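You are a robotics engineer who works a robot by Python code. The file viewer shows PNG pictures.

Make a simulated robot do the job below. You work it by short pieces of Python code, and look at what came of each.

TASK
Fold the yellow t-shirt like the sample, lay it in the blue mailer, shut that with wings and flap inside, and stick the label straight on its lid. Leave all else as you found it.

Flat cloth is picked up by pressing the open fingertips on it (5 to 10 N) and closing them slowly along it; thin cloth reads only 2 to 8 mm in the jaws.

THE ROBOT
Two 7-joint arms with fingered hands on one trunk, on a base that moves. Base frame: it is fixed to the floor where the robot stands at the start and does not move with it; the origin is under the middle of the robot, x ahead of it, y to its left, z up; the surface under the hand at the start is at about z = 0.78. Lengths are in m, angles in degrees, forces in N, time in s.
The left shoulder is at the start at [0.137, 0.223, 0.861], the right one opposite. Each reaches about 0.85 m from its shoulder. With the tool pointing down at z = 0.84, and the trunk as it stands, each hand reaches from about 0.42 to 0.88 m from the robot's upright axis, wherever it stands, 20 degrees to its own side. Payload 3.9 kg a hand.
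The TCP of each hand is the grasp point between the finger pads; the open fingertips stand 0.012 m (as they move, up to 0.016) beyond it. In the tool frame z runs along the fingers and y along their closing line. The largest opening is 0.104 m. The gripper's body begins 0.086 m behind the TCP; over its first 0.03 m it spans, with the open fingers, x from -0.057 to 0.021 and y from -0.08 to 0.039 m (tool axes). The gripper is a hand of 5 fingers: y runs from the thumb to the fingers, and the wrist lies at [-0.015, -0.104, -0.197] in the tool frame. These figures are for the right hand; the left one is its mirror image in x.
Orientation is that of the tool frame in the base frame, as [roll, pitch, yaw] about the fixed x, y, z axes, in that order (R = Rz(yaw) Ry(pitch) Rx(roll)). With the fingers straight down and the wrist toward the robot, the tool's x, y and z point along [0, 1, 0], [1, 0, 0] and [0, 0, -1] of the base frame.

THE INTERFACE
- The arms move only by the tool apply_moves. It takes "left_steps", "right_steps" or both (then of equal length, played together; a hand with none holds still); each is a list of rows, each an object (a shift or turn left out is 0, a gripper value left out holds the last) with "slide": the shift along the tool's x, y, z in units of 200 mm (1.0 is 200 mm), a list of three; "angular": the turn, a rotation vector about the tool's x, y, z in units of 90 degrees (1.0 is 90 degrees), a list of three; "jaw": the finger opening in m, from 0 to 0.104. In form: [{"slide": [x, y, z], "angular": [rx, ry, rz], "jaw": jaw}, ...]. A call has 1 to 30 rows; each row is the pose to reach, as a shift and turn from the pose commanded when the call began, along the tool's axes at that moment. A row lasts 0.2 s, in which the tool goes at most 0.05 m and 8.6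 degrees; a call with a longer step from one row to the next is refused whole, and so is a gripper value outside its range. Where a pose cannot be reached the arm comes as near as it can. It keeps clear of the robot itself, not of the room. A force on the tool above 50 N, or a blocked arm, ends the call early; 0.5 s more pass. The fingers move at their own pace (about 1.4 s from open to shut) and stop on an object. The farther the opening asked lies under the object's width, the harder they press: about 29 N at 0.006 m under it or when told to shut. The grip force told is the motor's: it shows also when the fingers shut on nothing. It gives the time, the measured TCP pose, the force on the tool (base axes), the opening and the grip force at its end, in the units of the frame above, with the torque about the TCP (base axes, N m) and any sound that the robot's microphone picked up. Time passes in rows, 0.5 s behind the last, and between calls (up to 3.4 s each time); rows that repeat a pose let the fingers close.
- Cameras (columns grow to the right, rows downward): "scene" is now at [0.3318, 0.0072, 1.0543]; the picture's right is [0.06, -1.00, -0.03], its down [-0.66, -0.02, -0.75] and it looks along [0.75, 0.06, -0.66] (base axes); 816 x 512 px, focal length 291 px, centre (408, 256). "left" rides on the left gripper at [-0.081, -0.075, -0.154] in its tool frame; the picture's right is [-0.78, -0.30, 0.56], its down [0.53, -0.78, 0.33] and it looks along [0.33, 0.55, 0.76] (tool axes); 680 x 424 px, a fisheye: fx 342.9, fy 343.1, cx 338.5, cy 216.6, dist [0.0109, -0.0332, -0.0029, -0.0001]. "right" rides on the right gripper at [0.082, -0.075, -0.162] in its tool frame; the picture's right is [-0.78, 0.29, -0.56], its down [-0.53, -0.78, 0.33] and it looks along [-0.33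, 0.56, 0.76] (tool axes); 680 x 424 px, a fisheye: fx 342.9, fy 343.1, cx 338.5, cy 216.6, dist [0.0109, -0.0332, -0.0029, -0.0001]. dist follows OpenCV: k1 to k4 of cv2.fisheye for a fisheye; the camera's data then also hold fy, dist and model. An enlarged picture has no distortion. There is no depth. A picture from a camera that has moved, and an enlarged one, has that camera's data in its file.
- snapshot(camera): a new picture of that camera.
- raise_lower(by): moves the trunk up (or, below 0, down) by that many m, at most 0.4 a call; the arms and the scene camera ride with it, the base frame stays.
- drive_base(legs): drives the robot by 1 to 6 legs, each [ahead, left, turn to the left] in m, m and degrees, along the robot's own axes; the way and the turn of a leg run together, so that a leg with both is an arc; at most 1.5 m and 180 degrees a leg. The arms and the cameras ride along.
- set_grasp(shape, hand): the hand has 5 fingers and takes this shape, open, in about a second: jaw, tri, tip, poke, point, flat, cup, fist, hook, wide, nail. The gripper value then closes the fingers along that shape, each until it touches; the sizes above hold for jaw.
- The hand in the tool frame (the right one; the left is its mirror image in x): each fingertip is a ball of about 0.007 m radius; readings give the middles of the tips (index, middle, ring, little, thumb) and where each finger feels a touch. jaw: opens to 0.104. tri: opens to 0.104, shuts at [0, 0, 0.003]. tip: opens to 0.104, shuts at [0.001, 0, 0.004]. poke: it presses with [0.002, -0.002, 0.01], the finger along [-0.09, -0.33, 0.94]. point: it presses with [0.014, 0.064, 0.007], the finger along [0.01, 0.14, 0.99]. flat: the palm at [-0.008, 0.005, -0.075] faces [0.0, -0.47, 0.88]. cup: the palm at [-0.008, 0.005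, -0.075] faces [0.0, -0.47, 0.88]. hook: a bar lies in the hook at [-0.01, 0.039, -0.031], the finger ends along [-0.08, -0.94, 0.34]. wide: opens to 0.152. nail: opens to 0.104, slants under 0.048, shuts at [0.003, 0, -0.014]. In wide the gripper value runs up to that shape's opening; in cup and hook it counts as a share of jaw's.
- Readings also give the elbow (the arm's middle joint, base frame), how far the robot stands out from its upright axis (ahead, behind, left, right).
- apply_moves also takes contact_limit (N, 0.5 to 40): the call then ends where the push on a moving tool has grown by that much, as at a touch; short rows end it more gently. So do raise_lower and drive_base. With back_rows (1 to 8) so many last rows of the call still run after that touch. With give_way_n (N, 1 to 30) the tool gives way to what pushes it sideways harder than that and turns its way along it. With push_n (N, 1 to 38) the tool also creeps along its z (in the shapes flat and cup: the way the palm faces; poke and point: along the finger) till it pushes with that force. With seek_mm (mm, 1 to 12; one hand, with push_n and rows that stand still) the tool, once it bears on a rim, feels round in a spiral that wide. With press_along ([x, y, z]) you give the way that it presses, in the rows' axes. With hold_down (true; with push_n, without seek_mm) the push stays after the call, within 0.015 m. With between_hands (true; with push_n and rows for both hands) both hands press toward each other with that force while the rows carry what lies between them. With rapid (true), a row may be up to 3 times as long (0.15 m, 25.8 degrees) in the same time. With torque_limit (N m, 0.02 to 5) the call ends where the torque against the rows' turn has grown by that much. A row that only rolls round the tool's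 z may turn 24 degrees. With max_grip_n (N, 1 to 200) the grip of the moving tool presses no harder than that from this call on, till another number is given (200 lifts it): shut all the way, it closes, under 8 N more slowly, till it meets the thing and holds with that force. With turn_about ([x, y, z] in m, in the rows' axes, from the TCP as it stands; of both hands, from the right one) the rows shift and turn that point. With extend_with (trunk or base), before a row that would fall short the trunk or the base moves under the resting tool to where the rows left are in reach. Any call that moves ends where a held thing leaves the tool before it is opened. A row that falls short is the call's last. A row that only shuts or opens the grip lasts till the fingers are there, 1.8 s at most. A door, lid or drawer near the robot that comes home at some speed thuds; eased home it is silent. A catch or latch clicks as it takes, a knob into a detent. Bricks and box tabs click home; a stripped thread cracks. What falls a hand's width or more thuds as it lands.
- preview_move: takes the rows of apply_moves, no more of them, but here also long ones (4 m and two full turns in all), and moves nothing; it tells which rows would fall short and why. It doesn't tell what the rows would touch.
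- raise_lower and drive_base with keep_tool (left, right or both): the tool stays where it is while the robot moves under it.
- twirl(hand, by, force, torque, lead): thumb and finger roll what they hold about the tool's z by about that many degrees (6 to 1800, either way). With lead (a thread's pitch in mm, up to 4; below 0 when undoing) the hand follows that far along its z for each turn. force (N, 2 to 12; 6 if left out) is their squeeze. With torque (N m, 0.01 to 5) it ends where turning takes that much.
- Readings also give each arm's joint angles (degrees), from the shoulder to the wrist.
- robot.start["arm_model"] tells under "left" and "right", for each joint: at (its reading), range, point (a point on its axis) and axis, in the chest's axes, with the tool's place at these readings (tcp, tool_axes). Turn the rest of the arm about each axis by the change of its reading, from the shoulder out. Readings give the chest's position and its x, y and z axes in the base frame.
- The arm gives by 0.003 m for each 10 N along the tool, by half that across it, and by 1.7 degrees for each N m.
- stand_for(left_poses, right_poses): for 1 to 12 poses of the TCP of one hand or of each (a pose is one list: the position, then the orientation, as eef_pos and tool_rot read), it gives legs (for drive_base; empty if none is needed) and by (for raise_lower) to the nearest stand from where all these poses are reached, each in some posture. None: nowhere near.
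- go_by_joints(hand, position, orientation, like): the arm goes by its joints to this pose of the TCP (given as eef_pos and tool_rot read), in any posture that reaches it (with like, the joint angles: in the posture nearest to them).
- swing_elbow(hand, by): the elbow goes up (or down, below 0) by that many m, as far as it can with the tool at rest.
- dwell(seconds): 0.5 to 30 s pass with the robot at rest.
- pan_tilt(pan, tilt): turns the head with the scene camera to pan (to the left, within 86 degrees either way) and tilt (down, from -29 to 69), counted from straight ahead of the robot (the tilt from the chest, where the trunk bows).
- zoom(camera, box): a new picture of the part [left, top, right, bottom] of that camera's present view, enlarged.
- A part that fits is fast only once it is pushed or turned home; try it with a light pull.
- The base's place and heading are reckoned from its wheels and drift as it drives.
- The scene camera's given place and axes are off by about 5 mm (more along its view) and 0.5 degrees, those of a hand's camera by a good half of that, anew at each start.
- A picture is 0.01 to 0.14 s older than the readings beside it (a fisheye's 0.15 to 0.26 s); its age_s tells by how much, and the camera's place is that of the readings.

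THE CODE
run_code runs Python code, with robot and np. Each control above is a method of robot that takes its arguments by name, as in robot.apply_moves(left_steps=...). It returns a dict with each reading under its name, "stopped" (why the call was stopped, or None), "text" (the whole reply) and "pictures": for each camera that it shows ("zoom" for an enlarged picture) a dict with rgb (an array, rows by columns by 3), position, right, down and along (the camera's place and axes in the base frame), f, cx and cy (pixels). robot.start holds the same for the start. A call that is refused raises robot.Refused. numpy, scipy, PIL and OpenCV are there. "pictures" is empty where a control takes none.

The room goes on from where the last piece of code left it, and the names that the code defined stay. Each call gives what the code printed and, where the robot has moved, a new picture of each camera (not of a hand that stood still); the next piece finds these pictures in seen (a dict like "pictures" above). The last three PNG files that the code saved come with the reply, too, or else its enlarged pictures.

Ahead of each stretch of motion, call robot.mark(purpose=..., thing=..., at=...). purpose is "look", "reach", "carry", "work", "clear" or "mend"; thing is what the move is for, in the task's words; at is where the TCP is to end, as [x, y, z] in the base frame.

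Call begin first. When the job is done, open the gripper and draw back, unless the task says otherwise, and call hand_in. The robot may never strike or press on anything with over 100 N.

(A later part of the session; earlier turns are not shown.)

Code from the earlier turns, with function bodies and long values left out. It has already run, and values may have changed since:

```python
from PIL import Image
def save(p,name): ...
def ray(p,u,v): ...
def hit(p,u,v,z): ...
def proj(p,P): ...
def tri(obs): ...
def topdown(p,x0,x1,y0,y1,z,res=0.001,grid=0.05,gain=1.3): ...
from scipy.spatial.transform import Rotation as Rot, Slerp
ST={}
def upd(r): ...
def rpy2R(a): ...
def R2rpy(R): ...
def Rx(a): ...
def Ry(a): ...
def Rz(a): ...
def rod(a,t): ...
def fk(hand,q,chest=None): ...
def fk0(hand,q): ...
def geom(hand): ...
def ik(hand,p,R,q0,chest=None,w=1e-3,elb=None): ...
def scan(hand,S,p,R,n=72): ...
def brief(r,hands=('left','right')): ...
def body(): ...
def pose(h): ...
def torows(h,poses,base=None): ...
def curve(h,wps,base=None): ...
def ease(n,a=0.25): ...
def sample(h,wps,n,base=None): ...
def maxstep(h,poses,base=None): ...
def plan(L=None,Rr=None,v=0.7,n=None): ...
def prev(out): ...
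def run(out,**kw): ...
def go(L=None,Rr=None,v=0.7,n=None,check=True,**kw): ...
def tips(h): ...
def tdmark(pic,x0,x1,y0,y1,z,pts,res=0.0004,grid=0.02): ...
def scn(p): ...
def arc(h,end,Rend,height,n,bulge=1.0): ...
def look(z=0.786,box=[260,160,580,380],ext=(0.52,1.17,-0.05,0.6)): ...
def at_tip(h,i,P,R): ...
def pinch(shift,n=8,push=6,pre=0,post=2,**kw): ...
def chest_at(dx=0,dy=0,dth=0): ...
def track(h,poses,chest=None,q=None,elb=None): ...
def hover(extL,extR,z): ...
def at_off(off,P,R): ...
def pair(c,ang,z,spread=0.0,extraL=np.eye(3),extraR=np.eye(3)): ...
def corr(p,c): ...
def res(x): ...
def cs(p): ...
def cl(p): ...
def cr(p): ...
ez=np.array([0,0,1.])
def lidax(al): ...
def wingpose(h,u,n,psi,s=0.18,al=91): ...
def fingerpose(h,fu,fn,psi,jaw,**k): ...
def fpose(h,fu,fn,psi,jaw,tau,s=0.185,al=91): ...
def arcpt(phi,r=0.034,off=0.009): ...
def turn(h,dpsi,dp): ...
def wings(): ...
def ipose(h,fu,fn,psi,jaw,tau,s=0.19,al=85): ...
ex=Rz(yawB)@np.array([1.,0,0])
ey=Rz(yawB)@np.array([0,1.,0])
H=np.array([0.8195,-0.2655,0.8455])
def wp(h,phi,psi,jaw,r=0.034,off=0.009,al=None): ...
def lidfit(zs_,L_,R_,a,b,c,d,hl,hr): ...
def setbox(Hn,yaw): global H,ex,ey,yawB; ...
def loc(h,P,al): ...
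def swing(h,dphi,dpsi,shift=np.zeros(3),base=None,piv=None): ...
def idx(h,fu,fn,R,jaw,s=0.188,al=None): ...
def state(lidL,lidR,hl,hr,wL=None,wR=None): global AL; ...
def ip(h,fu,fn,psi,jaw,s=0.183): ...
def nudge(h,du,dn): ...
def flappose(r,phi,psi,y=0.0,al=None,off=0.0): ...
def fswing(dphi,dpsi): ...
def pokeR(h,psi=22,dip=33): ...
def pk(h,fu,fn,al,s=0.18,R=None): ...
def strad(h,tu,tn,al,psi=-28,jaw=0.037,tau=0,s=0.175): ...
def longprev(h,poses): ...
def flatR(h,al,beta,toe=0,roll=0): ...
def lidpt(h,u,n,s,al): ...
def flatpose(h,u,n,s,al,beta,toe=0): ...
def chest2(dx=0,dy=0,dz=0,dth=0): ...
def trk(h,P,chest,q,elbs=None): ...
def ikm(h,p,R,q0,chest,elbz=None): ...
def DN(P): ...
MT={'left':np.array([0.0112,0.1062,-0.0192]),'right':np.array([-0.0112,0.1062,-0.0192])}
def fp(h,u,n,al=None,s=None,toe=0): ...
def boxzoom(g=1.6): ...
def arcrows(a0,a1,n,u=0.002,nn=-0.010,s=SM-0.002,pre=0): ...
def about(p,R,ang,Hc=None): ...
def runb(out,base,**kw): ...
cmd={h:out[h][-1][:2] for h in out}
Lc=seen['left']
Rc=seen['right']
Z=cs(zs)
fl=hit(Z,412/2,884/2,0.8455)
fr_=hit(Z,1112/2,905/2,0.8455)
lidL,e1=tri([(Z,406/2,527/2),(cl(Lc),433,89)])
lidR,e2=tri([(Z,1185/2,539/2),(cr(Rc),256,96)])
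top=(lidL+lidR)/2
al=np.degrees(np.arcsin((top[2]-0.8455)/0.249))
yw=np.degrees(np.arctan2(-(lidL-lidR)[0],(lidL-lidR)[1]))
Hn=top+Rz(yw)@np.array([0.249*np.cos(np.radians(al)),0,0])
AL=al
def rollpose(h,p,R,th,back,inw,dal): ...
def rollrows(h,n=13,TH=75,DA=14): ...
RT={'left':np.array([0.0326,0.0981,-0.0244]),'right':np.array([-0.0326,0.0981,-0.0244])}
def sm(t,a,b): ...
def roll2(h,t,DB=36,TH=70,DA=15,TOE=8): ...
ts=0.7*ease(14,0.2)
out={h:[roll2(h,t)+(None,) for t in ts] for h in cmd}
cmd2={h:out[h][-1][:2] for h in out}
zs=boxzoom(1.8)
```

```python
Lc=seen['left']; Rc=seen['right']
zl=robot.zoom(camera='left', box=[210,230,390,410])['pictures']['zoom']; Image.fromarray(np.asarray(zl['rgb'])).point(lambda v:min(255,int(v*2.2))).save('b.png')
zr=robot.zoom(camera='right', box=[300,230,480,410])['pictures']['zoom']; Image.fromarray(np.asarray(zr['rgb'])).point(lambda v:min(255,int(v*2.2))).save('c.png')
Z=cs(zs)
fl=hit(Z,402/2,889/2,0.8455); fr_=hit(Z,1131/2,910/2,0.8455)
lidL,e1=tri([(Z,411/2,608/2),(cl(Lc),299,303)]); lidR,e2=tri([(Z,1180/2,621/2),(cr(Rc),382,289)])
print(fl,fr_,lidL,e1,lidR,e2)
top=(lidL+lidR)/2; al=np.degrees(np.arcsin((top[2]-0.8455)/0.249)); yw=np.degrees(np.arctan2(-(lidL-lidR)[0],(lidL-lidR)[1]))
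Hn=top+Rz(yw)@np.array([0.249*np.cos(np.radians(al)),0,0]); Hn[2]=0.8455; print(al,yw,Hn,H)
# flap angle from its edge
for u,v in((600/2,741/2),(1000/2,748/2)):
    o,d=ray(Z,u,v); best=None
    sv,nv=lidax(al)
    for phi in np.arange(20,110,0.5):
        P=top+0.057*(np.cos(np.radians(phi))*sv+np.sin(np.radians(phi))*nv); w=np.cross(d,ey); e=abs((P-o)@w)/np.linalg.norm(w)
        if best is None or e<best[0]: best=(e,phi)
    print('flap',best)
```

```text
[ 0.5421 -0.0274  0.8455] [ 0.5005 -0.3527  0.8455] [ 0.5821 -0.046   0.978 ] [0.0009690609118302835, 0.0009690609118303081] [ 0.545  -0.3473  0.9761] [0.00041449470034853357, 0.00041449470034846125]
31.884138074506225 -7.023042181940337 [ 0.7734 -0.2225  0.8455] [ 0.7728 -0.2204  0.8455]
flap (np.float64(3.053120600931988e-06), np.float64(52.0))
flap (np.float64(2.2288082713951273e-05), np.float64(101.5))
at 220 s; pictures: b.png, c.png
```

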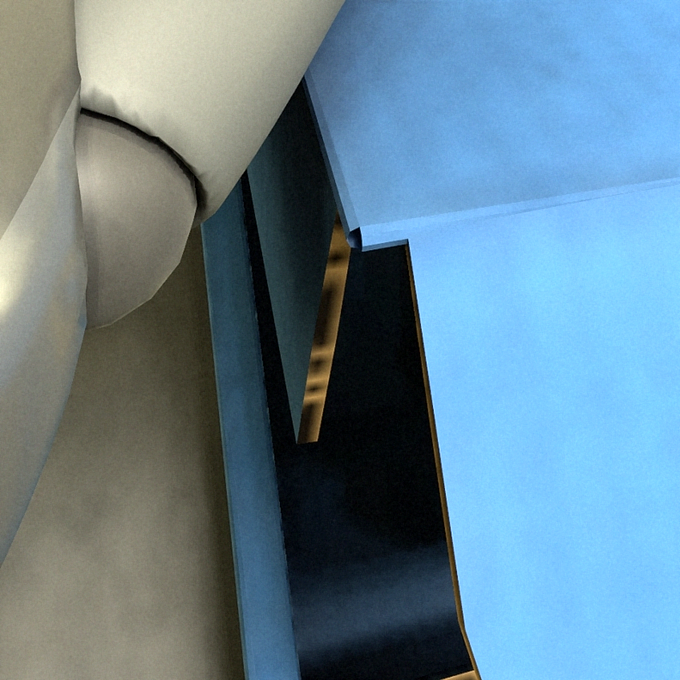

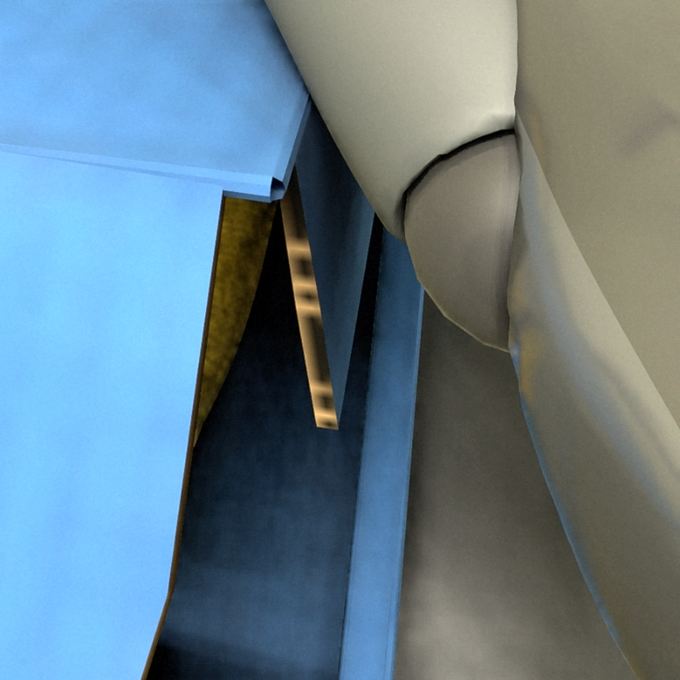

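```python
setbox(Hn,-7.15); AL=al
def DNR(D,N):
    y=0.882*D-0.471*N; z=0.471*D+0.882*N; y/=np.linalg.norm(y); z/=np.linalg.norm(z); return np.array([np.cross(y,z),y,z]).T
def toppose(h,y,s,hgt,al,gam=25,toe=3):
    sv,nv=lidax(al); inw=-ey*(1 if h=='left' else -1); g=np.radians(gam); t=np.radians(toe)
    D0=-sv*np.cos(g)+inw*np.sin(g); D=D0*np.cos(t)+nv*np.sin(t); N=nv*np.cos(t)-D0*np.sin(t); R=DNR(D,N)
    return (H+ey*y+sv*s-nv*hgt-R@MT[h],R,None)
p,R=cmd2['left']; sv,nv=lidax(AL)
WL=[(p-nv*0.012+ey*0.003,R,None),toppose('left',0.09,0.05,0.028,32,18,9),toppose('left',0.03,0.005,0.02,32,25,7),toppose('left',0.03,0.004,0.009,30,25,4),toppose('left',0.03,0.004,0.004,20,25,3)]
out=plan(L=WL,v=0.6); print(len(out['left'])); r=prev(out)
T=np.array(ST['left_fingertips']); TB=np.array([[-0.02,-0.031,-0.093],[-0.035,0.005,-0.073],[-0.081,-0.075,-0.154]])
for p,R,_ in out['left']: print(np.round(loc('left',np.vstack([T,TB])@R.T+p,AL)[:,1],3))
track('left',[w[:2] for w in WL])
```

```text
24
preview: every row is in reach
left fingertips at the last pose, as now bent (base frame): [[0.753, -0.207, 0.857], [0.771, -0.192, 0.845], [0.777, -0.17, 0.85], [0.768, -0.137, 0.856], [0.703, -0.207, 0.878]]
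[-0.031 -0.012 -0.001  0.018 -0.045 -0.018 -0.032 -0.074]
[-0.036 -0.018 -0.007  0.012 -0.05  -0.023 -0.038 -0.079]
[-0.039 -0.02  -0.01   0.008 -0.052 -0.027 -0.04  -0.083]
[-0.041 -0.023 -0.014  0.003 -0.054 -0.031 -0.044 -0.088]
[-0.042 -0.025 -0.018 -0.002 -0.055 -0.036 -0.046 -0.092]
[-0.043 -0.027 -0.021 -0.007 -0.056 -0.04  -0.049 -0.096]
[-0.044 -0.028 -0.023 -0.012 -0.056 -0.043 -0.05  -0.098]
[-0.043 -0.029 -0.025 -0.016 -0.055 -0.046 -0.051 -0.1  ]
[-0.042 -0.029 -0.027 -0.019 -0.053 -0.048 -0.051 -0.101]
[-0.041 -0.028 -0.028 -0.022 -0.051 -0.05  -0.051 -0.101]
[-0.039 -0.027 -0.028 -0.025 -0.049 -0.051 -0.05  -0.101]
[-0.036 -0.026 -0.029 -0.027 -0.046 -0.052 -0.049 -0.1  ]
[-0.034 -0.025 -0.029 -0.03  -0.043 -0.052 -0.048 -0.099]
[-0.032 -0.024 -0.029 -0.032 -0.04  -0.053 -0.047 -0.097]
[-0.031 -0.024 -0.03  -0.034 -0.039 -0.053 -0.046 -0.096]
[-0.031 -0.024 -0.03  -0.033 -0.038 -0.051 -0.045 -0.094]
[-0.027 -0.02  -0.026 -0.029 -0.034 -0.046 -0.04  -0.088]
[-0.019 -0.013 -0.018 -0.021 -0.024 -0.034 -0.029 -0.073]
[-0.009 -0.004 -0.009 -0.01  -0.011 -0.014 -0.012 -0.049]
[-0.005 -0.001 -0.006 -0.006 -0.004 -0.002 -0.001 -0.031]
[-0.002  0.001 -0.004 -0.003  0.002  0.007  0.006 -0.018]
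[-0.001  0.002 -0.004 -0.002  0.005  0.014  0.012 -0.008]
[-0.     0.002 -0.003 -0.002  0.007  0.018  0.015 -0.002]
[-0.     0.002 -0.004 -0.002  0.008  0.02   0.017  0.002]
left [ 0.616 -0.082  0.916] err 0.000 0.0 [ 99.  54. -98. 111.  61. -35.  99.] elb [0.41 0.35 1.09] wr [0.53 0.08 1.05]
left [ 0.654 -0.098  0.9  ] err 0.000 0.0 [105.  31. -97.  83.  86. -63.  46.] elb [0.46 0.23 1.12] wr [ 0.61 -0.03  1.11]
left [ 0.683 -0.152  0.864] err 0.000 0.0 [ 98.  22. -95.  69.  88. -55.  35.] elb [0.47 0.19 1.09] wr [ 0.65 -0.06  1.07]
left [ 0.678 -0.153  0.845] err 0.000 0.0 [ 96.  25. -97.  76.  79. -49.  43.] elb [0.47 0.2  1.08] wr [ 0.63 -0.06  1.04]
left [ 0.678 -0.153  0.821] err 0.000 0.0 [ 92.  28. -97.  85.  56. -44.  57.] elb [0.47 0.22 1.05] wr [ 0.59 -0.05  1.  ]
at 220 s; pictures: scene
```

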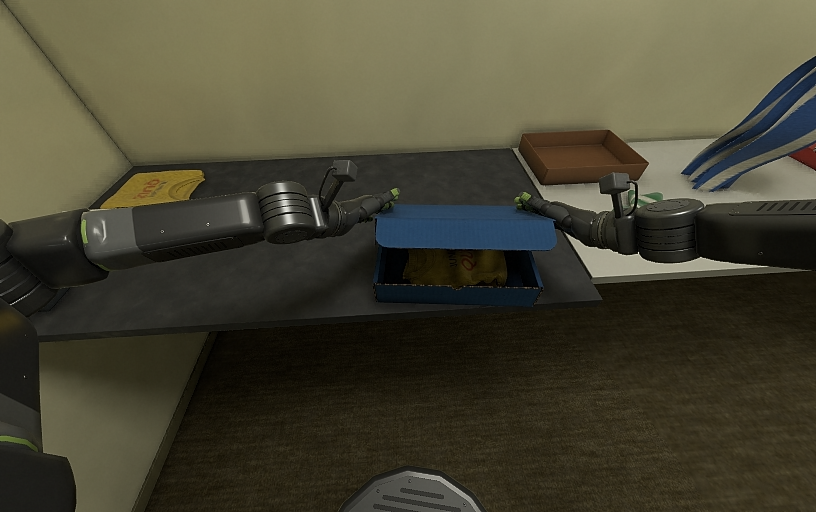

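```python
out=plan(L=WL,v=0.78); print(len(out['left']))
robot.mark(purpose='work',thing='lid of the blue mailer',at=[float(x) for x in WL[-1][0]])
r=run(out); brief(r,('right',)); cmdL=WL[-1][:2]
print(np.round(loc('left',tips('left'),20),4))
zs=boxzoom(1.8)
```

```text
15
t 223.4 stopped: None
  left [0.6772, -0.1554, 0.8223] [173.3, 8.6, 58.7] F [0.6, 1.5, 0.0] gap 0.0 grip 0.0 elb [0.472, 0.213, 1.091] q [99.8, 27.2, -108.5, 86.1, 58.9, -37.8, 63.3]
  * left_touch: [-, -, -, -, [-0.0237, 0.0048, -0.0647]]
  * left joints allow a turn about the tool's z of: [10.0, -120.0]
t 223.4 stopped: None
  right [0.5796, -0.3116, 0.9022] [-176.2, -46.6, 76.3] F [0.1, 0.2, 0.0] gap 0.0 grip 0.0 elb [0.222, -0.547, 1.202] q [129.8, 43.3, -146.9, 102.4, -160.0, -4.5, -31.1]
  * left_touch: [-, -, -, -, [-0.0237, 0.0048, -0.0647]]
  * left joints allow a turn about the tool's z of: [10.0, -120.0]
[[-0.1406 -0.0062  0.0255]
 [-0.1245 -0.0066  0.0049]
 [-0.1003 -0.006   0.005 ]
 [-0.0688 -0.006   0.0175]
 [-0.1459 -0.009   0.0776]]
at 223 s; pictures: scene, left, a.png
```

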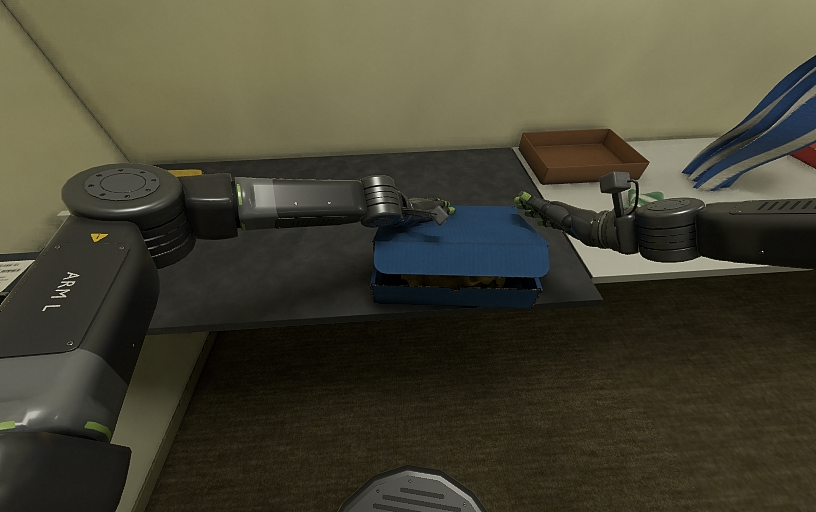

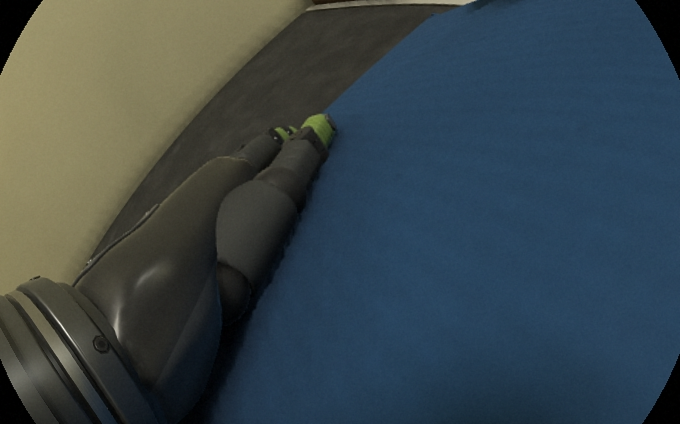

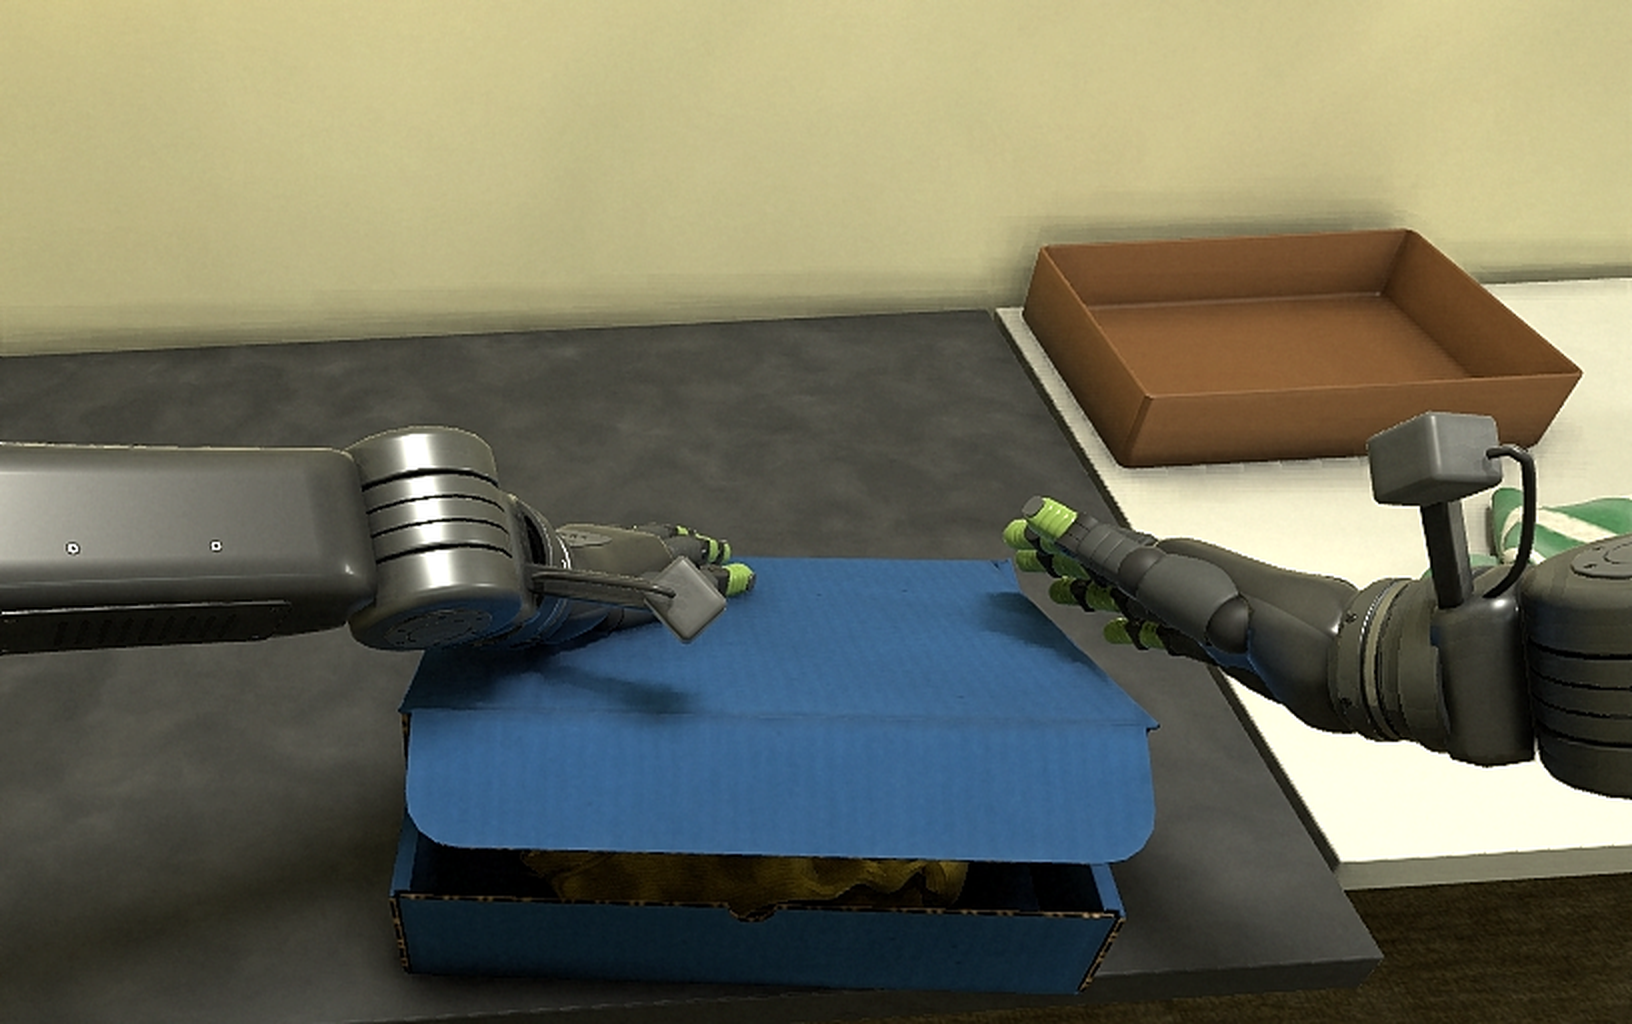

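```python
Rc=robot.snapshot(camera='right')['pictures']['right']; Image.fromarray(np.asarray(Rc['rgb'])).point(lambda v:min(255,int(v*1.6))).resize((1360,848),Image.LANCZOS).save('c.png')
Z=cs(zs)
fl=hit(Z,390/2,893/2,0.8455); fr_=hit(Z,1125/2,915/2,0.8455); hr=hit(Z,1010/2,561/2,0.8455)
print(fl,fr_,hr,np.linalg.norm(fl-fr_),np.degrees(np.arctan2(-(fl-fr_)[0],(fl-fr_)[1])))
for z in(0.92,0.925,0.93,0.935):
    a_=hit(Z,400/2,711/2,z); b_=hit(Z,1159/2,727/2,z); print(z,a_,b_,np.linalg.norm(a_-b_))
print(tips('left'))
```

```text
[ 0.5395 -0.0227  0.8455] [ 0.4973 -0.3484  0.8455] [ 0.7476 -0.3795  0.8455] 0.3283768295415813 -7.394689877248121
0.92 [ 0.5812 -0.0353  0.92  ] [ 0.5402 -0.3558  0.92  ] 0.3231071408433565
0.925 [ 0.576  -0.0358  0.925 ] [ 0.5356 -0.3521  0.925 ] 0.31884280066461035
0.93 [ 0.5709 -0.0364  0.93  ] [ 0.531  -0.3485  0.93  ] 0.3145784604858642
0.935 [ 0.5657 -0.037   0.935 ] [ 0.5264 -0.3448  0.935 ] 0.310314120307118
[[ 0.7531 -0.2094  0.86  ]
 [ 0.7744 -0.1959  0.8533]
 [ 0.7772 -0.1718  0.8529]
 [ 0.7694 -0.1391  0.8571]
 [ 0.7048 -0.2087  0.8805]]
at 223 s; pictures: c.png
```

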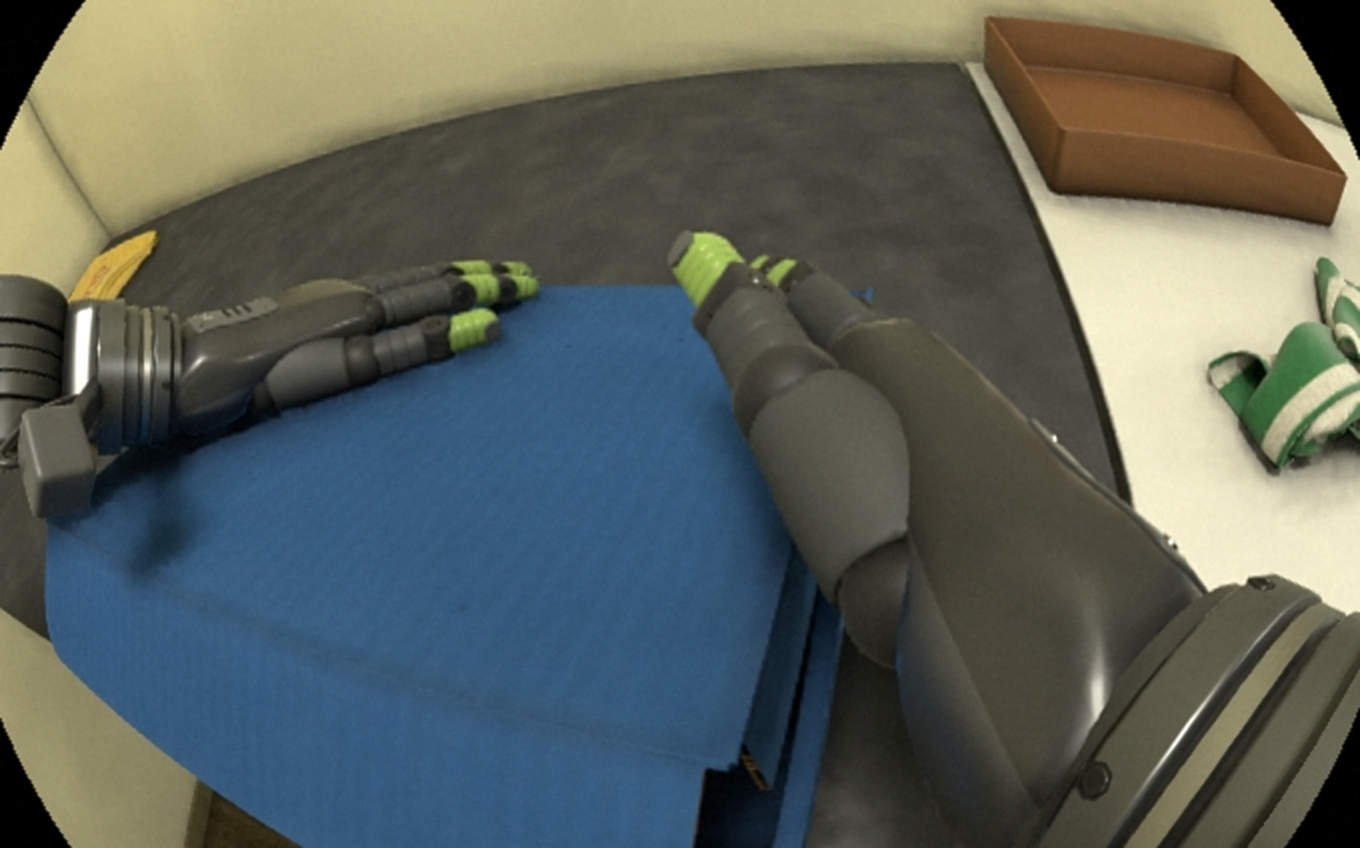

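```python
lidR,e=tri([(Z,1159/2,727/2),(cr(Rc),735/2,766/2)]); print(lidR,e)
hR,e=tri([(Z,1013/2,562/2),(cr(Rc),872/2,290/2)]); print(hR,e)
hm,e=tri([(Z,900/2,560/2),(cr(Rc),600/2,286/2)]); 
print('hinge line',hit(cr(Rc),560/2,286/2,0.847),hit(cr(Rc),670/2,285/2,0.847),hit(Z,770/2,559/2,0.847),hit(Z,980/2,561/2,0.847))
print('lid left',hit(Z,400/2,711/2,lidR[2]))
```

```text
[ 0.521  -0.3409  0.9406] [0.0002772338417332766, 0.0002772338417333468]
[ 0.7463 -0.3806  0.8462] [0.00039944464007322163, 0.00039944464007351247]
hinge line [ 0.7654 -0.2191  0.847 ] [ 0.7581 -0.2807  0.847 ] [ 0.7618 -0.2416  0.847 ] [ 0.7475 -0.3615  0.847 ]
lid left [ 0.56   -0.0376  0.9406]
at 223 s; pictures: none, as the robot has not moved
```

```python
setbox([0.7662,-0.2185,0.8455],-7.35); AL=22.5
SF=0.2475
def flappt(r,phi,al,y,off=0.0085):
    sv,nv=lidax(al); t=np.radians(phi); w=np.cos(t)*sv+np.sin(t)*nv; m=np.sin(t)*sv-np.cos(t)*nv
    return H+sv*SF+w*r+m*off+ey*y
def fingR(pitch,gam):
    g=np.radians(gam); t=np.radians(pitch); f=ex*np.cos(g)+ey*np.sin(g)
    return DNR(f*np.cos(t)-ez*np.sin(t),-ez*np.cos(t)-f*np.sin(t))
def fpose(r,phi,al,y=-0.05,off=0.0085,pitch=15,gam=24):
    R=fingR(pitch,gam); return (flappt(r,phi,al,y,off)-R@MT['right'],R,None)
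for dx,dz in((0,0),(0,0.1),(-0.09,0),(-0.06,0.05)):
    ch=chest2(dx,0,dz); q=np.array([60,50,-60,120,-110,40,-100.]); print(dx,dz)
    for w in(fpose(0.043,52,20,off=0.03),fpose(0.043,52,20),fpose(0.037,103,18),fpose(0.037,100,11.5)):
        q,ep,er,pts=ikm('right',w[0],w[1],q,ch); print('   %.3f %.1f'%(ep,er),np.round(q),np.round(pts[3],2),np.round(pts[5],2))
    p,R=pose('left'); q,ep,er,pts=ikm('left',p,R,ST['left_joint angles'],ch); print('  L %.3f %.1f'%(ep,er),np.round(q))
```

```text
0 0
   0.024 6.5 [  67.   57.  -61.  144. -130.   74. -128.] [ 0.17 -0.59  0.99] [ 0.29 -0.32  1.07]
   0.018 4.4 [  62.   57.  -61.  144. -138.   72. -127.] [ 0.16 -0.58  0.98] [ 0.29 -0.32  1.05]
   0.000 0.0 [  62.   58.  -71.  143. -151.   68. -122.] [ 0.16 -0.58  0.98] [ 0.28 -0.31  1.01]
   0.000 0.0 [  52.   57.  -67.  142. -157.   67. -125.] [ 0.14 -0.58  0.95] [ 0.28 -0.31  0.98]
  L 0.000 0.0 [ 84.  29. -86.  85.  53. -50.  51.]
0 0.1
   0.007 1.0 [  30.   54.  -53.  144. -162.   67. -133.] [ 0.09 -0.56  1.  ] [ 0.25 -0.31  1.06]
   0.000 0.1 [  17.   46.  -40.  142. -164.   68. -145.] [ 0.06 -0.52  0.95] [ 0.25 -0.31  1.04]
   0.000 0.1 [  16.   42.  -39.  134. -164.   63. -149.] [ 0.06 -0.51  0.94] [ 0.28 -0.31  1.01]
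   0.000 0.1 [   2.   29.  -25.  131. -164.   62. -169.] [ 0.02 -0.44  0.89] [ 0.28 -0.31  0.98]
  L 0.000 0.0 [ 74.  25. -86.  77.  44. -41.  51.]
-0.09 0
   0.000 0.0 [  86.   53.  -83.  135. -138.   64. -119.] [ 0.12 -0.58  1.04] [ 0.24 -0.31  1.06]
   0.000 0.0 [  85.   53.  -86.  132. -141.   61. -119.] [ 0.12 -0.58  1.04] [ 0.25 -0.31  1.04]
   0.000 0.0 [  81.   50.  -86.  126. -145.   57. -121.] [ 0.13 -0.57  1.02] [ 0.28 -0.31  1.01]
   0.000 0.0 [  73.   50.  -83.  125. -150.   57. -122.] [ 0.12 -0.57  0.99] [ 0.28 -0.31  0.98]
  L 0.000 0.0 [ 85.  19. -82.  57.  69. -43.  26.]
-0.06 0.05
   0.000 0.0 [  68.   55.  -76.  139. -150.   66. -120.] [ 0.12 -0.58  1.04] [ 0.24 -0.31  1.06]
   0.000 0.0 [  65.   54.  -76.  136. -153.   64. -122.] [ 0.12 -0.58  1.02] [ 0.25 -0.31  1.04]
   0.000 0.0 [  61.   51.  -75.  129. -155.   59. -125.] [ 0.12 -0.57  1.01] [ 0.28 -0.31  1.01]
   0.000 0.0 [  51.   50.  -70.  127. -159.   58. -128.] [ 0.1  -0.56  0.98] [ 0.28 -0.31  0.98]
  L 0.000 0.0 [ 80.  21. -85.  64.  60. -40.  35.]
at 223 s; pictures: none, as the robot has not moved
```

```python
TR=np.array([[0.0123,0.0965,-0.0252],[-0.0112,0.1062,-0.0192],[-0.0326,0.0981,-0.0244],[-0.0559,0.0749,-0.0352],[0.0407,0.0559,-0.0469]])
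def fpose(r,phi,al,y=-0.05,off=0.0085,pitch=15,gam=24,i=1):
    R=fingR(pitch,gam); return (flappt(r,phi,al,y,off)-R@TR[i],R,None)
for dx in(0,-0.09):
  for pitch,gam,y,i in((20,38,-0.10,2),(25,50,-0.08,2),(35,38,-0.10,2),(35,50,-0.06,2),(25,62,-0.03,2)):
    ch=chest2(dx,0,0); q=np.array([60,50,-60,120,-110,40,-100.]); print(dx,pitch,gam,y)
    for w in(fpose(0.043,52,20,y,0.025,pitch,gam,i),fpose(0.037,103,18,y,0.0085,pitch,gam,i),fpose(0.037,100,11.5,y,0.0085,pitch,gam,i)):
        q,ep,er,pts=ikm('right',w[0],w[1],q,ch); print('   %.3f %.1f'%(ep,er),np.round(q),np.round(pts[3],2),np.round(pts[5],2))
```

```text
0 20 38 -0.1
   0.000 0.0 [  87.   77.  -82.  144. -115.   51. -148.] [ 0.08 -0.62  1.07] [ 0.27 -0.38  1.07]
   0.000 0.0 [  90.   72.  -95.  136. -123.   43. -146.] [ 0.11 -0.61  1.07] [ 0.31 -0.39  1.03]
   0.000 0.0 [  85.   71.  -96.  136. -130.   41. -144.] [ 0.11 -0.61  1.05] [ 0.3  -0.38  1.  ]
0 25 50 -0.08
   0.000 0.0 [  90.   73.  -80.  136.  -96.   54. -169.] [ 0.1  -0.62  1.07] [ 0.31 -0.39  1.09]
   0.000 0.0 [  99.   68.  -99.  129. -100.   44. -171.] [ 0.13 -0.61  1.08] [ 0.34 -0.4   1.05]
   0.000 0.0 [ 101.   67. -108.  129. -106.   38. -168.] [ 0.13 -0.61  1.08] [ 0.34 -0.4   1.02]
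0 35 38 -0.1
   0.000 0.0 [  98.   66.  -81.  138.  -97.   70. -149.] [ 0.14 -0.61  1.09] [ 0.31 -0.36  1.12]
   0.000 0.0 [ 100.   63.  -93.  131. -104.   62. -151.] [ 0.16 -0.6   1.09] [ 0.34 -0.36  1.08]
   0.000 0.0 [  98.   63.  -97.  132. -109.   58. -149.] [ 0.16 -0.6   1.08] [ 0.34 -0.36  1.05]
0 35 50 -0.06
   0.000 0.0 [  96.   62.  -79.  133.  -93.   69. -162.] [ 0.17 -0.6   1.08] [ 0.33 -0.35  1.12]
   0.000 0.0 [ 100.   59.  -93.  126.  -97.   59. -165.] [ 0.18 -0.59  1.09] [ 0.37 -0.36  1.08]
   0.000 0.0 [ 101.   59. -100.  127. -101.   54. -163.] [ 0.18 -0.59  1.09] [ 0.36 -0.35  1.05]
0 25 62 -0.03
   0.006 3.5 [ 129.   59. -125.  133.  -90.   35. -172.] [ 0.15 -0.59  1.17] [ 0.33 -0.36  1.09]
   0.006 3.6 [ 137.   45. -147.  126.  -91.   14. -172.] [ 0.2  -0.55  1.22] [ 0.37 -0.37  1.05]
   0.003 2.1 [ 132.   45. -147.  125.  -94.   12. -172.] [ 0.21 -0.55  1.2 ] [ 0.37 -0.37  1.02]
-0.09 20 38 -0.1
   0.000 0.0 [  99.   64.  -95.  127. -111.   46. -151.] [ 0.07 -0.6   1.09] [ 0.27 -0.38  1.07]
   0.000 0.0 [ 102.   58. -106.  118. -115.   36. -150.] [ 0.09 -0.59  1.09] [ 0.31 -0.39  1.03]
   0.000 0.0 [  98.   58. -107.  118. -121.   34. -147.] [ 0.09 -0.59  1.08] [ 0.3  -0.38  1.  ]
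-0.09 25 50 -0.08
   0.002 1.2 [ 114.   59. -109.  119.  -90.   42. -172.] [ 0.09 -0.59  1.13] [ 0.3  -0.39  1.09]
   0.003 2.3 [ 119.   50. -125.  112.  -90.   29. -172.] [ 0.12 -0.57  1.15] [ 0.34 -0.39  1.05]
   0.002 1.3 [ 120.   48. -132.  112.  -91.   22. -172.] [ 0.13 -0.56  1.16] [ 0.33 -0.39  1.02]
-0.09 35 38 -0.1
   0.000 0.0 [ 101.   55.  -86.  119.  -96.   67. -156.] [ 0.11 -0.59  1.1 ] [ 0.31 -0.36  1.12]
   0.000 0.0 [ 102.   51.  -96.  112.  -99.   58. -159.] [ 0.13 -0.58  1.1 ] [ 0.34 -0.36  1.08]
   0.000 0.0 [ 101.   52. -100.  113. -102.   54. -157.] [ 0.13 -0.58  1.09] [ 0.34 -0.36  1.05]
-0.09 35 50 -0.06
   0.000 0.0 [  97.   51.  -82.  114.  -92.   68. -170.] [ 0.13 -0.57  1.08] [ 0.33 -0.35  1.12]
   0.002 1.3 [ 107.   47. -102.  108.  -90.   53. -172.] [ 0.15 -0.56  1.12] [ 0.36 -0.35  1.08]
   0.001 0.6 [ 109.   46. -110.  108.  -90.   47. -172.] [ 0.15 -0.56  1.12] [ 0.36 -0.35  1.05]
-0.09 25 62 -0.03
   0.012 7.6 [ 122.   49. -120.  118.  -90.   34. -172.] [ 0.12 -0.57  1.17] [ 0.32 -0.35  1.09]
   0.012 8.6 [ 125.   39. -135.  112.  -90.   18. -172.] [ 0.16 -0.53  1.19] [ 0.35 -0.35  1.04]
   0.010 7.3 [ 126.   36. -142.  111.  -90.   11. -172.] [ 0.17 -0.52  1.2 ] [ 0.35 -0.36  1.01]
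at 223 s; pictures: none, as the robot has not moved
```

```python
PI_,GA_,YF=33,34,-0.095
def fq(r,phi,al,off=0.0085):
    """leading of middle/ring tip at off from the flap; r for the ring"""
    R=fingR(PI_,GA_); sv,nv=lidax(al); t=np.radians(phi); m=np.sin(t)*sv-np.cos(t)*nv
    p=flappt(r,phi,al,YF,off)-R@TR[2]; lead=min(((TR[:4]-TR[2])@R.T)@m)
    return (p-m*lead,R,None)
p,R=cmd2['right']; sv,nv=lidax(AL)
hov=fq(0.044,52,21,0.028)
Rm=Slerp([0,1],Rot.from_matrix(np.array([R,hov[1]])))(0.55).as_matrix()
mid=(H+sv*0.20-nv*0.04-ey*0.135-Rm@TR[1],Rm,None)
WR=[mid,hov]
WLp=[(cmdL[0]-ez*0.006,cmdL[1],None)]
out=plan(L=WLp,Rr=WR,v=0.75); print(len(out['right'])); r=prev(out)
for p_,R_,_ in out['right']:
    l=loc('right',TR@R_.T+p_,AL); print(np.round(l[1:4],3).tolist())
fold=[fq(0.044,52,20.5),fq(0.041,70,20),fq(0.038,88,19),fq(0.035,104,18),fq(0.034,102,11.5)]
print(longprev('right',[mid,hov]+fold))
track('right',[x[:2] for x in out['right'][::3]+fold])
for w in fold: print(np.round((TR[:4]@w[1].T+w[0]-H)@np.array([ex,ey,ez]).T,4).tolist())
```

```text
12
preview: right hand would fall short: row 1, 2, 3, 4, 5, 6, 7, 8, 9, 10, 11, 12 (row 1: joint 3, 5 at its end (1 is at the shoulder); short by 0.01 m and 2.0 degrees; another posture of the arm reaches the last pose; with extend_with the robot looks for a place from which the rows are in reach)
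left fingertips at the last pose, as now bent (base frame): [[0.754, -0.204, 0.85], [0.774, -0.19, 0.843], [0.778, -0.166, 0.843], [0.769, -0.134, 0.849], [0.705, -0.204, 0.871]]
right fingertips at the last pose, as now bent (base frame): [[0.45, -0.237, 0.94], [0.468, -0.253, 0.934], [0.472, -0.276, 0.94], [0.463, -0.305, 0.955], [0.404, -0.227, 0.967]]
[[-0.005, -0.03, 0.091], [0.013, -0.016, 0.096], [0.037, 0.0, 0.115]]
[[-0.003, -0.037, 0.105], [0.017, -0.024, 0.109], [0.041, -0.009, 0.128]]
[[-0.002, -0.044, 0.125], [0.018, -0.033, 0.128], [0.045, -0.02, 0.146]]
[[-0.004, -0.048, 0.147], [0.017, -0.039, 0.149], [0.046, -0.029, 0.166]]
[[-0.008, -0.048, 0.168], [0.014, -0.041, 0.169], [0.044, -0.033, 0.185]]
[[-0.013, -0.044, 0.189], [0.01, -0.04, 0.19], [0.041, -0.034, 0.205]]
[[-0.019, -0.036, 0.211], [0.004, -0.034, 0.21], [0.036, -0.032, 0.224]]
[[-0.03, -0.024, 0.233], [-0.006, -0.025, 0.232], [0.026, -0.026, 0.244]]
[[-0.044, -0.009, 0.255], [-0.021, -0.012, 0.254], [0.012, -0.016, 0.265]]
[[-0.06, 0.01, 0.278], [-0.038, 0.004, 0.276], [-0.005, -0.003, 0.287]]
[[-0.072, 0.024, 0.293], [-0.05, 0.017, 0.291], [-0.018, 0.008, 0.301]]
[[-0.078, 0.032, 0.301], [-0.056, 0.024, 0.298], [-0.024, 0.014, 0.308]]
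right hand would fall short: row 1, 2, 3, 4, 5, 6, 7 (row 1: joint 3, 5 at its end (1 is at the shoulder); short by 0.119 m and 34.0 degrees; another posture of the arm reaches the last pose; with extend_with the robot looks for a place from which the rows are in reach)
right [ 0.574 -0.315  0.907] err 0.001 1.0 [ 130.   44. -147.  102. -164.   -5.  -29.] elb [ 0.22 -0.55  1.2 ] wr [ 0.45 -0.45  1.03]
right [ 0.525 -0.329  0.936] err 0.022 11.9 [ 135.   53. -147.  112. -164.   -2.  -48.] elb [ 0.17 -0.58  1.2 ] wr [ 0.41 -0.45  1.04]
right [ 0.462 -0.331  0.945] err 0.000 0.0 [ 136.   62. -127.  120.  -80.   40. -145.] elb [ 0.13 -0.6   1.18] wr [ 0.38 -0.43  1.13]
right [ 0.393 -0.305  0.931] err 0.000 0.0 [ 141.   62. -128.  135.  -92.   48. -141.] elb [ 0.12 -0.59  1.19] wr [ 0.32 -0.37  1.13]
right [ 0.378 -0.293  0.902] err 0.000 0.0 [ 138.   58. -129.  139. -102.   48. -135.] elb [ 0.14 -0.59  1.19] wr [ 0.31 -0.35  1.11]
right [ 0.387 -0.294  0.888] err 0.000 0.0 [ 135.   57. -130.  138. -105.   46. -134.] elb [ 0.15 -0.59  1.19] wr [ 0.32 -0.35  1.09]
right [ 0.397 -0.296  0.878] err 0.000 0.0 [ 133.   56. -131.  136. -107.   45. -134.] elb [ 0.16 -0.58  1.19] wr [ 0.33 -0.35  1.08]
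right [ 0.406 -0.297  0.872] err 0.000 0.0 [ 131.   55. -131.  134. -108.   43. -134.] elb [ 0.17 -0.58  1.18] wr [ 0.33 -0.35  1.08]
right [ 0.402 -0.296  0.845] err 0.000 0.0 [ 127.   55. -131.  134. -116.   43. -130.] elb [ 0.18 -0.58  1.17] wr [ 0.33 -0.35  1.05]
[[-0.3012, -0.0586, 0.0736], [-0.2805, -0.073, 0.0668], [-0.2749, -0.095, 0.0727], [-0.2802, -0.1267, 0.0854]]
[[-0.2918, -0.0586, 0.0596], [-0.2711, -0.073, 0.0528], [-0.2654, -0.095, 0.0587], [-0.2708, -0.1267, 0.0714]]
[[-0.2819, -0.0586, 0.0491], [-0.2612, -0.073, 0.0423], [-0.2556, -0.095, 0.0481], [-0.2609, -0.1267, 0.0609]]
[[-0.2727, -0.0586, 0.0431], [-0.252, -0.073, 0.0363], [-0.2463, -0.095, 0.0422], [-0.2517, -0.1267, 0.0549]]
[[-0.2771, -0.0586, 0.0162], [-0.2564, -0.073, 0.0094], [-0.2507, -0.095, 0.0153], [-0.2561, -0.1267, 0.028]]
at 223 s; pictures: scene
```

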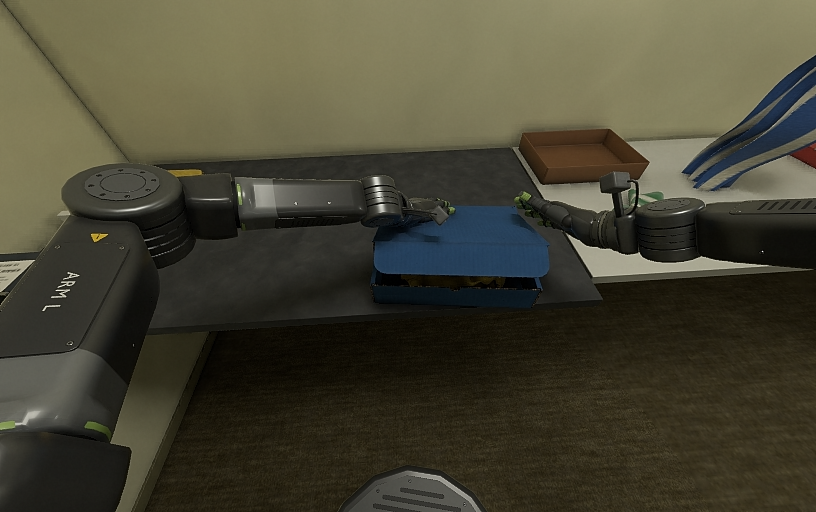

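```python
q0=np.array(ST['right_joint angles'])
HB=np.vstack([TR,[[0.02,-0.031,-0.093],[0.035,0.005,-0.073],[-0.04,-0.03,-0.10]]])
def clear(P):
    l=loc('right',P,AL); d=[]
    for u,n,s in l:
        du=max(u,0); ds=max(s-SF,0); d1=np.sqrt(du*du+ds*ds+n*n)
        t=np.radians(52); r_=np.clip((s-SF)*np.cos(t)+n*np.sin(t),0,0.057); d2=np.sqrt(du*du+(s-SF-r_*np.cos(t))**2+(n-r_*np.sin(t))**2)
        d.append(min(d1,d2))
    return np.array(d)
for off,seed in((0.035,[100,63,-88,136,-98,65,-148]),(0.035,[125,60,-115,138,-98,52,-138])):
    hov=fq(0.044,52,21,off); q1,ep,er,pts=ik('right',hov[0],hov[1],seed); print(np.round(q1),ep,er)
    for t in np.linspace(0,1,11):
        p,R,pts=fk('right',q0+(q1-q0)*t); print('  ',np.round(p,3),np.round(clear(HB@R.T+p),3),np.round(loc('right',TR[1]@R.T+p,AL),3))
```

```text
[ 105.   65.  -85.  141.  -99.   70. -140.] 9.561138612101828e-07 0.00048201631183087757
   [ 0.577 -0.311  0.904] [0.044 0.027 0.017 0.034 0.063 0.051 0.058 0.065] [-0.007 -0.027  0.088]
   [ 0.578 -0.293  0.913] [0.058 0.043 0.028 0.018 0.073 0.052 0.064 0.047] [-0.025 -0.043  0.097]
   [ 0.574 -0.28   0.92 ] [0.068 0.054 0.04  0.021 0.08  0.057 0.068 0.037] [-0.038 -0.054  0.108]
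   [ 0.565 -0.271  0.925] [0.072 0.06  0.047 0.029 0.082 0.064 0.069 0.037] [-0.048 -0.06   0.122]
   [ 0.551 -0.265  0.929] [0.072 0.061 0.049 0.033 0.08  0.074 0.069 0.047] [-0.055 -0.061  0.139]
   [ 0.531 -0.262  0.93 ] [0.066 0.057 0.047 0.033 0.073 0.086 0.071 0.062] [-0.061 -0.057  0.159]
   [ 0.505 -0.262  0.931] [0.056 0.048 0.041 0.03  0.061 0.1   0.078 0.08 ] [-0.067 -0.048  0.181]
   [ 0.475 -0.265  0.93 ] [0.041 0.035 0.032 0.025 0.055 0.116 0.091 0.098] [-0.072 -0.035  0.207]
   [ 0.441 -0.27   0.929] [0.023 0.018 0.018 0.017 0.064 0.132 0.105 0.117] [-0.077 -0.018  0.237]
   [ 0.404 -0.279  0.928] [0.033 0.016 0.018 0.03  0.077 0.153 0.123 0.137] [-0.079  0.003  0.27 ]
   [ 0.365 -0.292  0.927] [0.048 0.03  0.032 0.046 0.102 0.179 0.149 0.159] [-0.078  0.027  0.306]
[ 130.   64. -114.  141.  -97.   58. -138.] 7.177981576894394e-07 9.58056683250033e-05
   [ 0.577 -0.311  0.904] [0.044 0.027 0.017 0.034 0.063 0.051 0.058 0.065] [-0.007 -0.027  0.088]
   [ 0.576 -0.303  0.915] [0.061 0.045 0.031 0.029 0.076 0.056 0.067 0.057] [-0.015 -0.045  0.099]
   [ 0.57  -0.296  0.924] [0.072 0.058 0.045 0.034 0.083 0.063 0.072 0.054] [-0.022 -0.058  0.111]
   [ 0.561 -0.292  0.931] [0.077 0.065 0.053 0.039 0.086 0.071 0.074 0.056] [-0.027 -0.065  0.126]
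   [ 0.546 -0.288  0.934] [0.077 0.067 0.056 0.042 0.084 0.081 0.075 0.064] [-0.033 -0.067  0.143]
   [ 0.526 -0.286  0.935] [0.071 0.063 0.054 0.042 0.076 0.092 0.076 0.076] [-0.039 -0.063  0.162]
   [ 0.502 -0.284  0.935] [0.06  0.053 0.047 0.038 0.064 0.105 0.083 0.091] [-0.047 -0.053  0.184]
   [ 0.473 -0.283  0.934] [0.044 0.039 0.036 0.031 0.058 0.119 0.094 0.106] [-0.055 -0.039  0.209]
   [ 0.44  -0.284  0.931] [0.025 0.021 0.021 0.021 0.066 0.134 0.107 0.122] [-0.064 -0.021  0.238]
   [ 0.403 -0.286  0.929] [0.033 0.017 0.019 0.032 0.078 0.154 0.123 0.14 ] [-0.072  0.001  0.27 ]
   [ 0.365 -0.292  0.927] [0.048 0.03  0.032 0.046 0.102 0.179 0.149 0.159] [-0.078  0.027  0.306]
at 223 s; pictures: none, as the robot has not moved
```

```python
robot.mark(purpose='work',thing='blue mailer',at=[float(x) for x in cmdL[0]-ez*0.006])
out={'left':[(cmdL[0]-ez*0.006*t,cmdL[1],None) for t in (0.4,0.8,1.0)]}
r=runb(out,{'left':cmdL}); cmdL=out['left'][-1][:2]
hov=fq(0.044,52,21,0.042)
robot.mark(purpose='reach',thing='flap of the blue mailer',at=[float(x) for x in hov[0]])
r=robot.go_by_joints(hand='right',position=[float(x) for x in hov[0]],orientation=[float(x) for x in R2rpy(hov[1])],like=[115,64,-97,140,-97,65,-139]); brief(r)
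print(tips('left'),tips('right'))
zs=boxzoom(1.8)
```

```text
t 224.5 stopped: None
  left [0.6775, -0.1552, 0.8188] [172.6, 8.6, 58.7] F [-1.4, 1.5, 3.5] gap 0.0 grip 0.1 elb [0.471, 0.214, 1.087] q [99.0, 27.3, -108.2, 86.1, 56.9, -37.5, 64.5]
  * left_touch: [[-0.0117, 0.0941, -0.0195], [0.0105, 0.1037, -0.0148], -, -, [-0.0226, 0.0053, -0.0651]]
  * left joints allow a turn about the tool's z of: [10.0, -120.0]
t 228.2 stopped: None
  left [0.6785, -0.1547, 0.8176] [172.5, 8.6, 58.9] F [1.0, 2.1, 2.8] gap 0.0 grip 0.0 elb [0.472, 0.213, 1.089] q [99.6, 27.1, -109.3, 86.0, 56.8, -36.9, 65.4]
  right [0.3615, -0.291, 0.9333] [-175.1, -0.2, 116.8] F [0.5, 0.6, 0.4] gap 0.0 grip 0.1 elb [0.138, -0.605, 1.123] q [113.1, 66.1, -92.7, 141.7, -97.0, 66.8, -139.3]
  * left_touch: [[-0.0121, 0.0939, -0.0199], [0.0093, 0.1023, -0.017], -, -, [-0.026, 0.0053, -0.0645]]
[[ 0.7544 -0.2082  0.8564]
 [ 0.7742 -0.1946  0.8489]
 [ 0.7782 -0.1703  0.8495]
 [ 0.7702 -0.1376  0.8534]
 [ 0.7049 -0.208   0.8764]] [[ 0.4431 -0.2369  0.9486]
 [ 0.4621 -0.2527  0.9426]
 [ 0.4657 -0.2757  0.9487]
 [ 0.4576 -0.3049  0.9641]
 [ 0.3977 -0.2277  0.9746]]
at 228 s; pictures: scene, right, left, a.png
```

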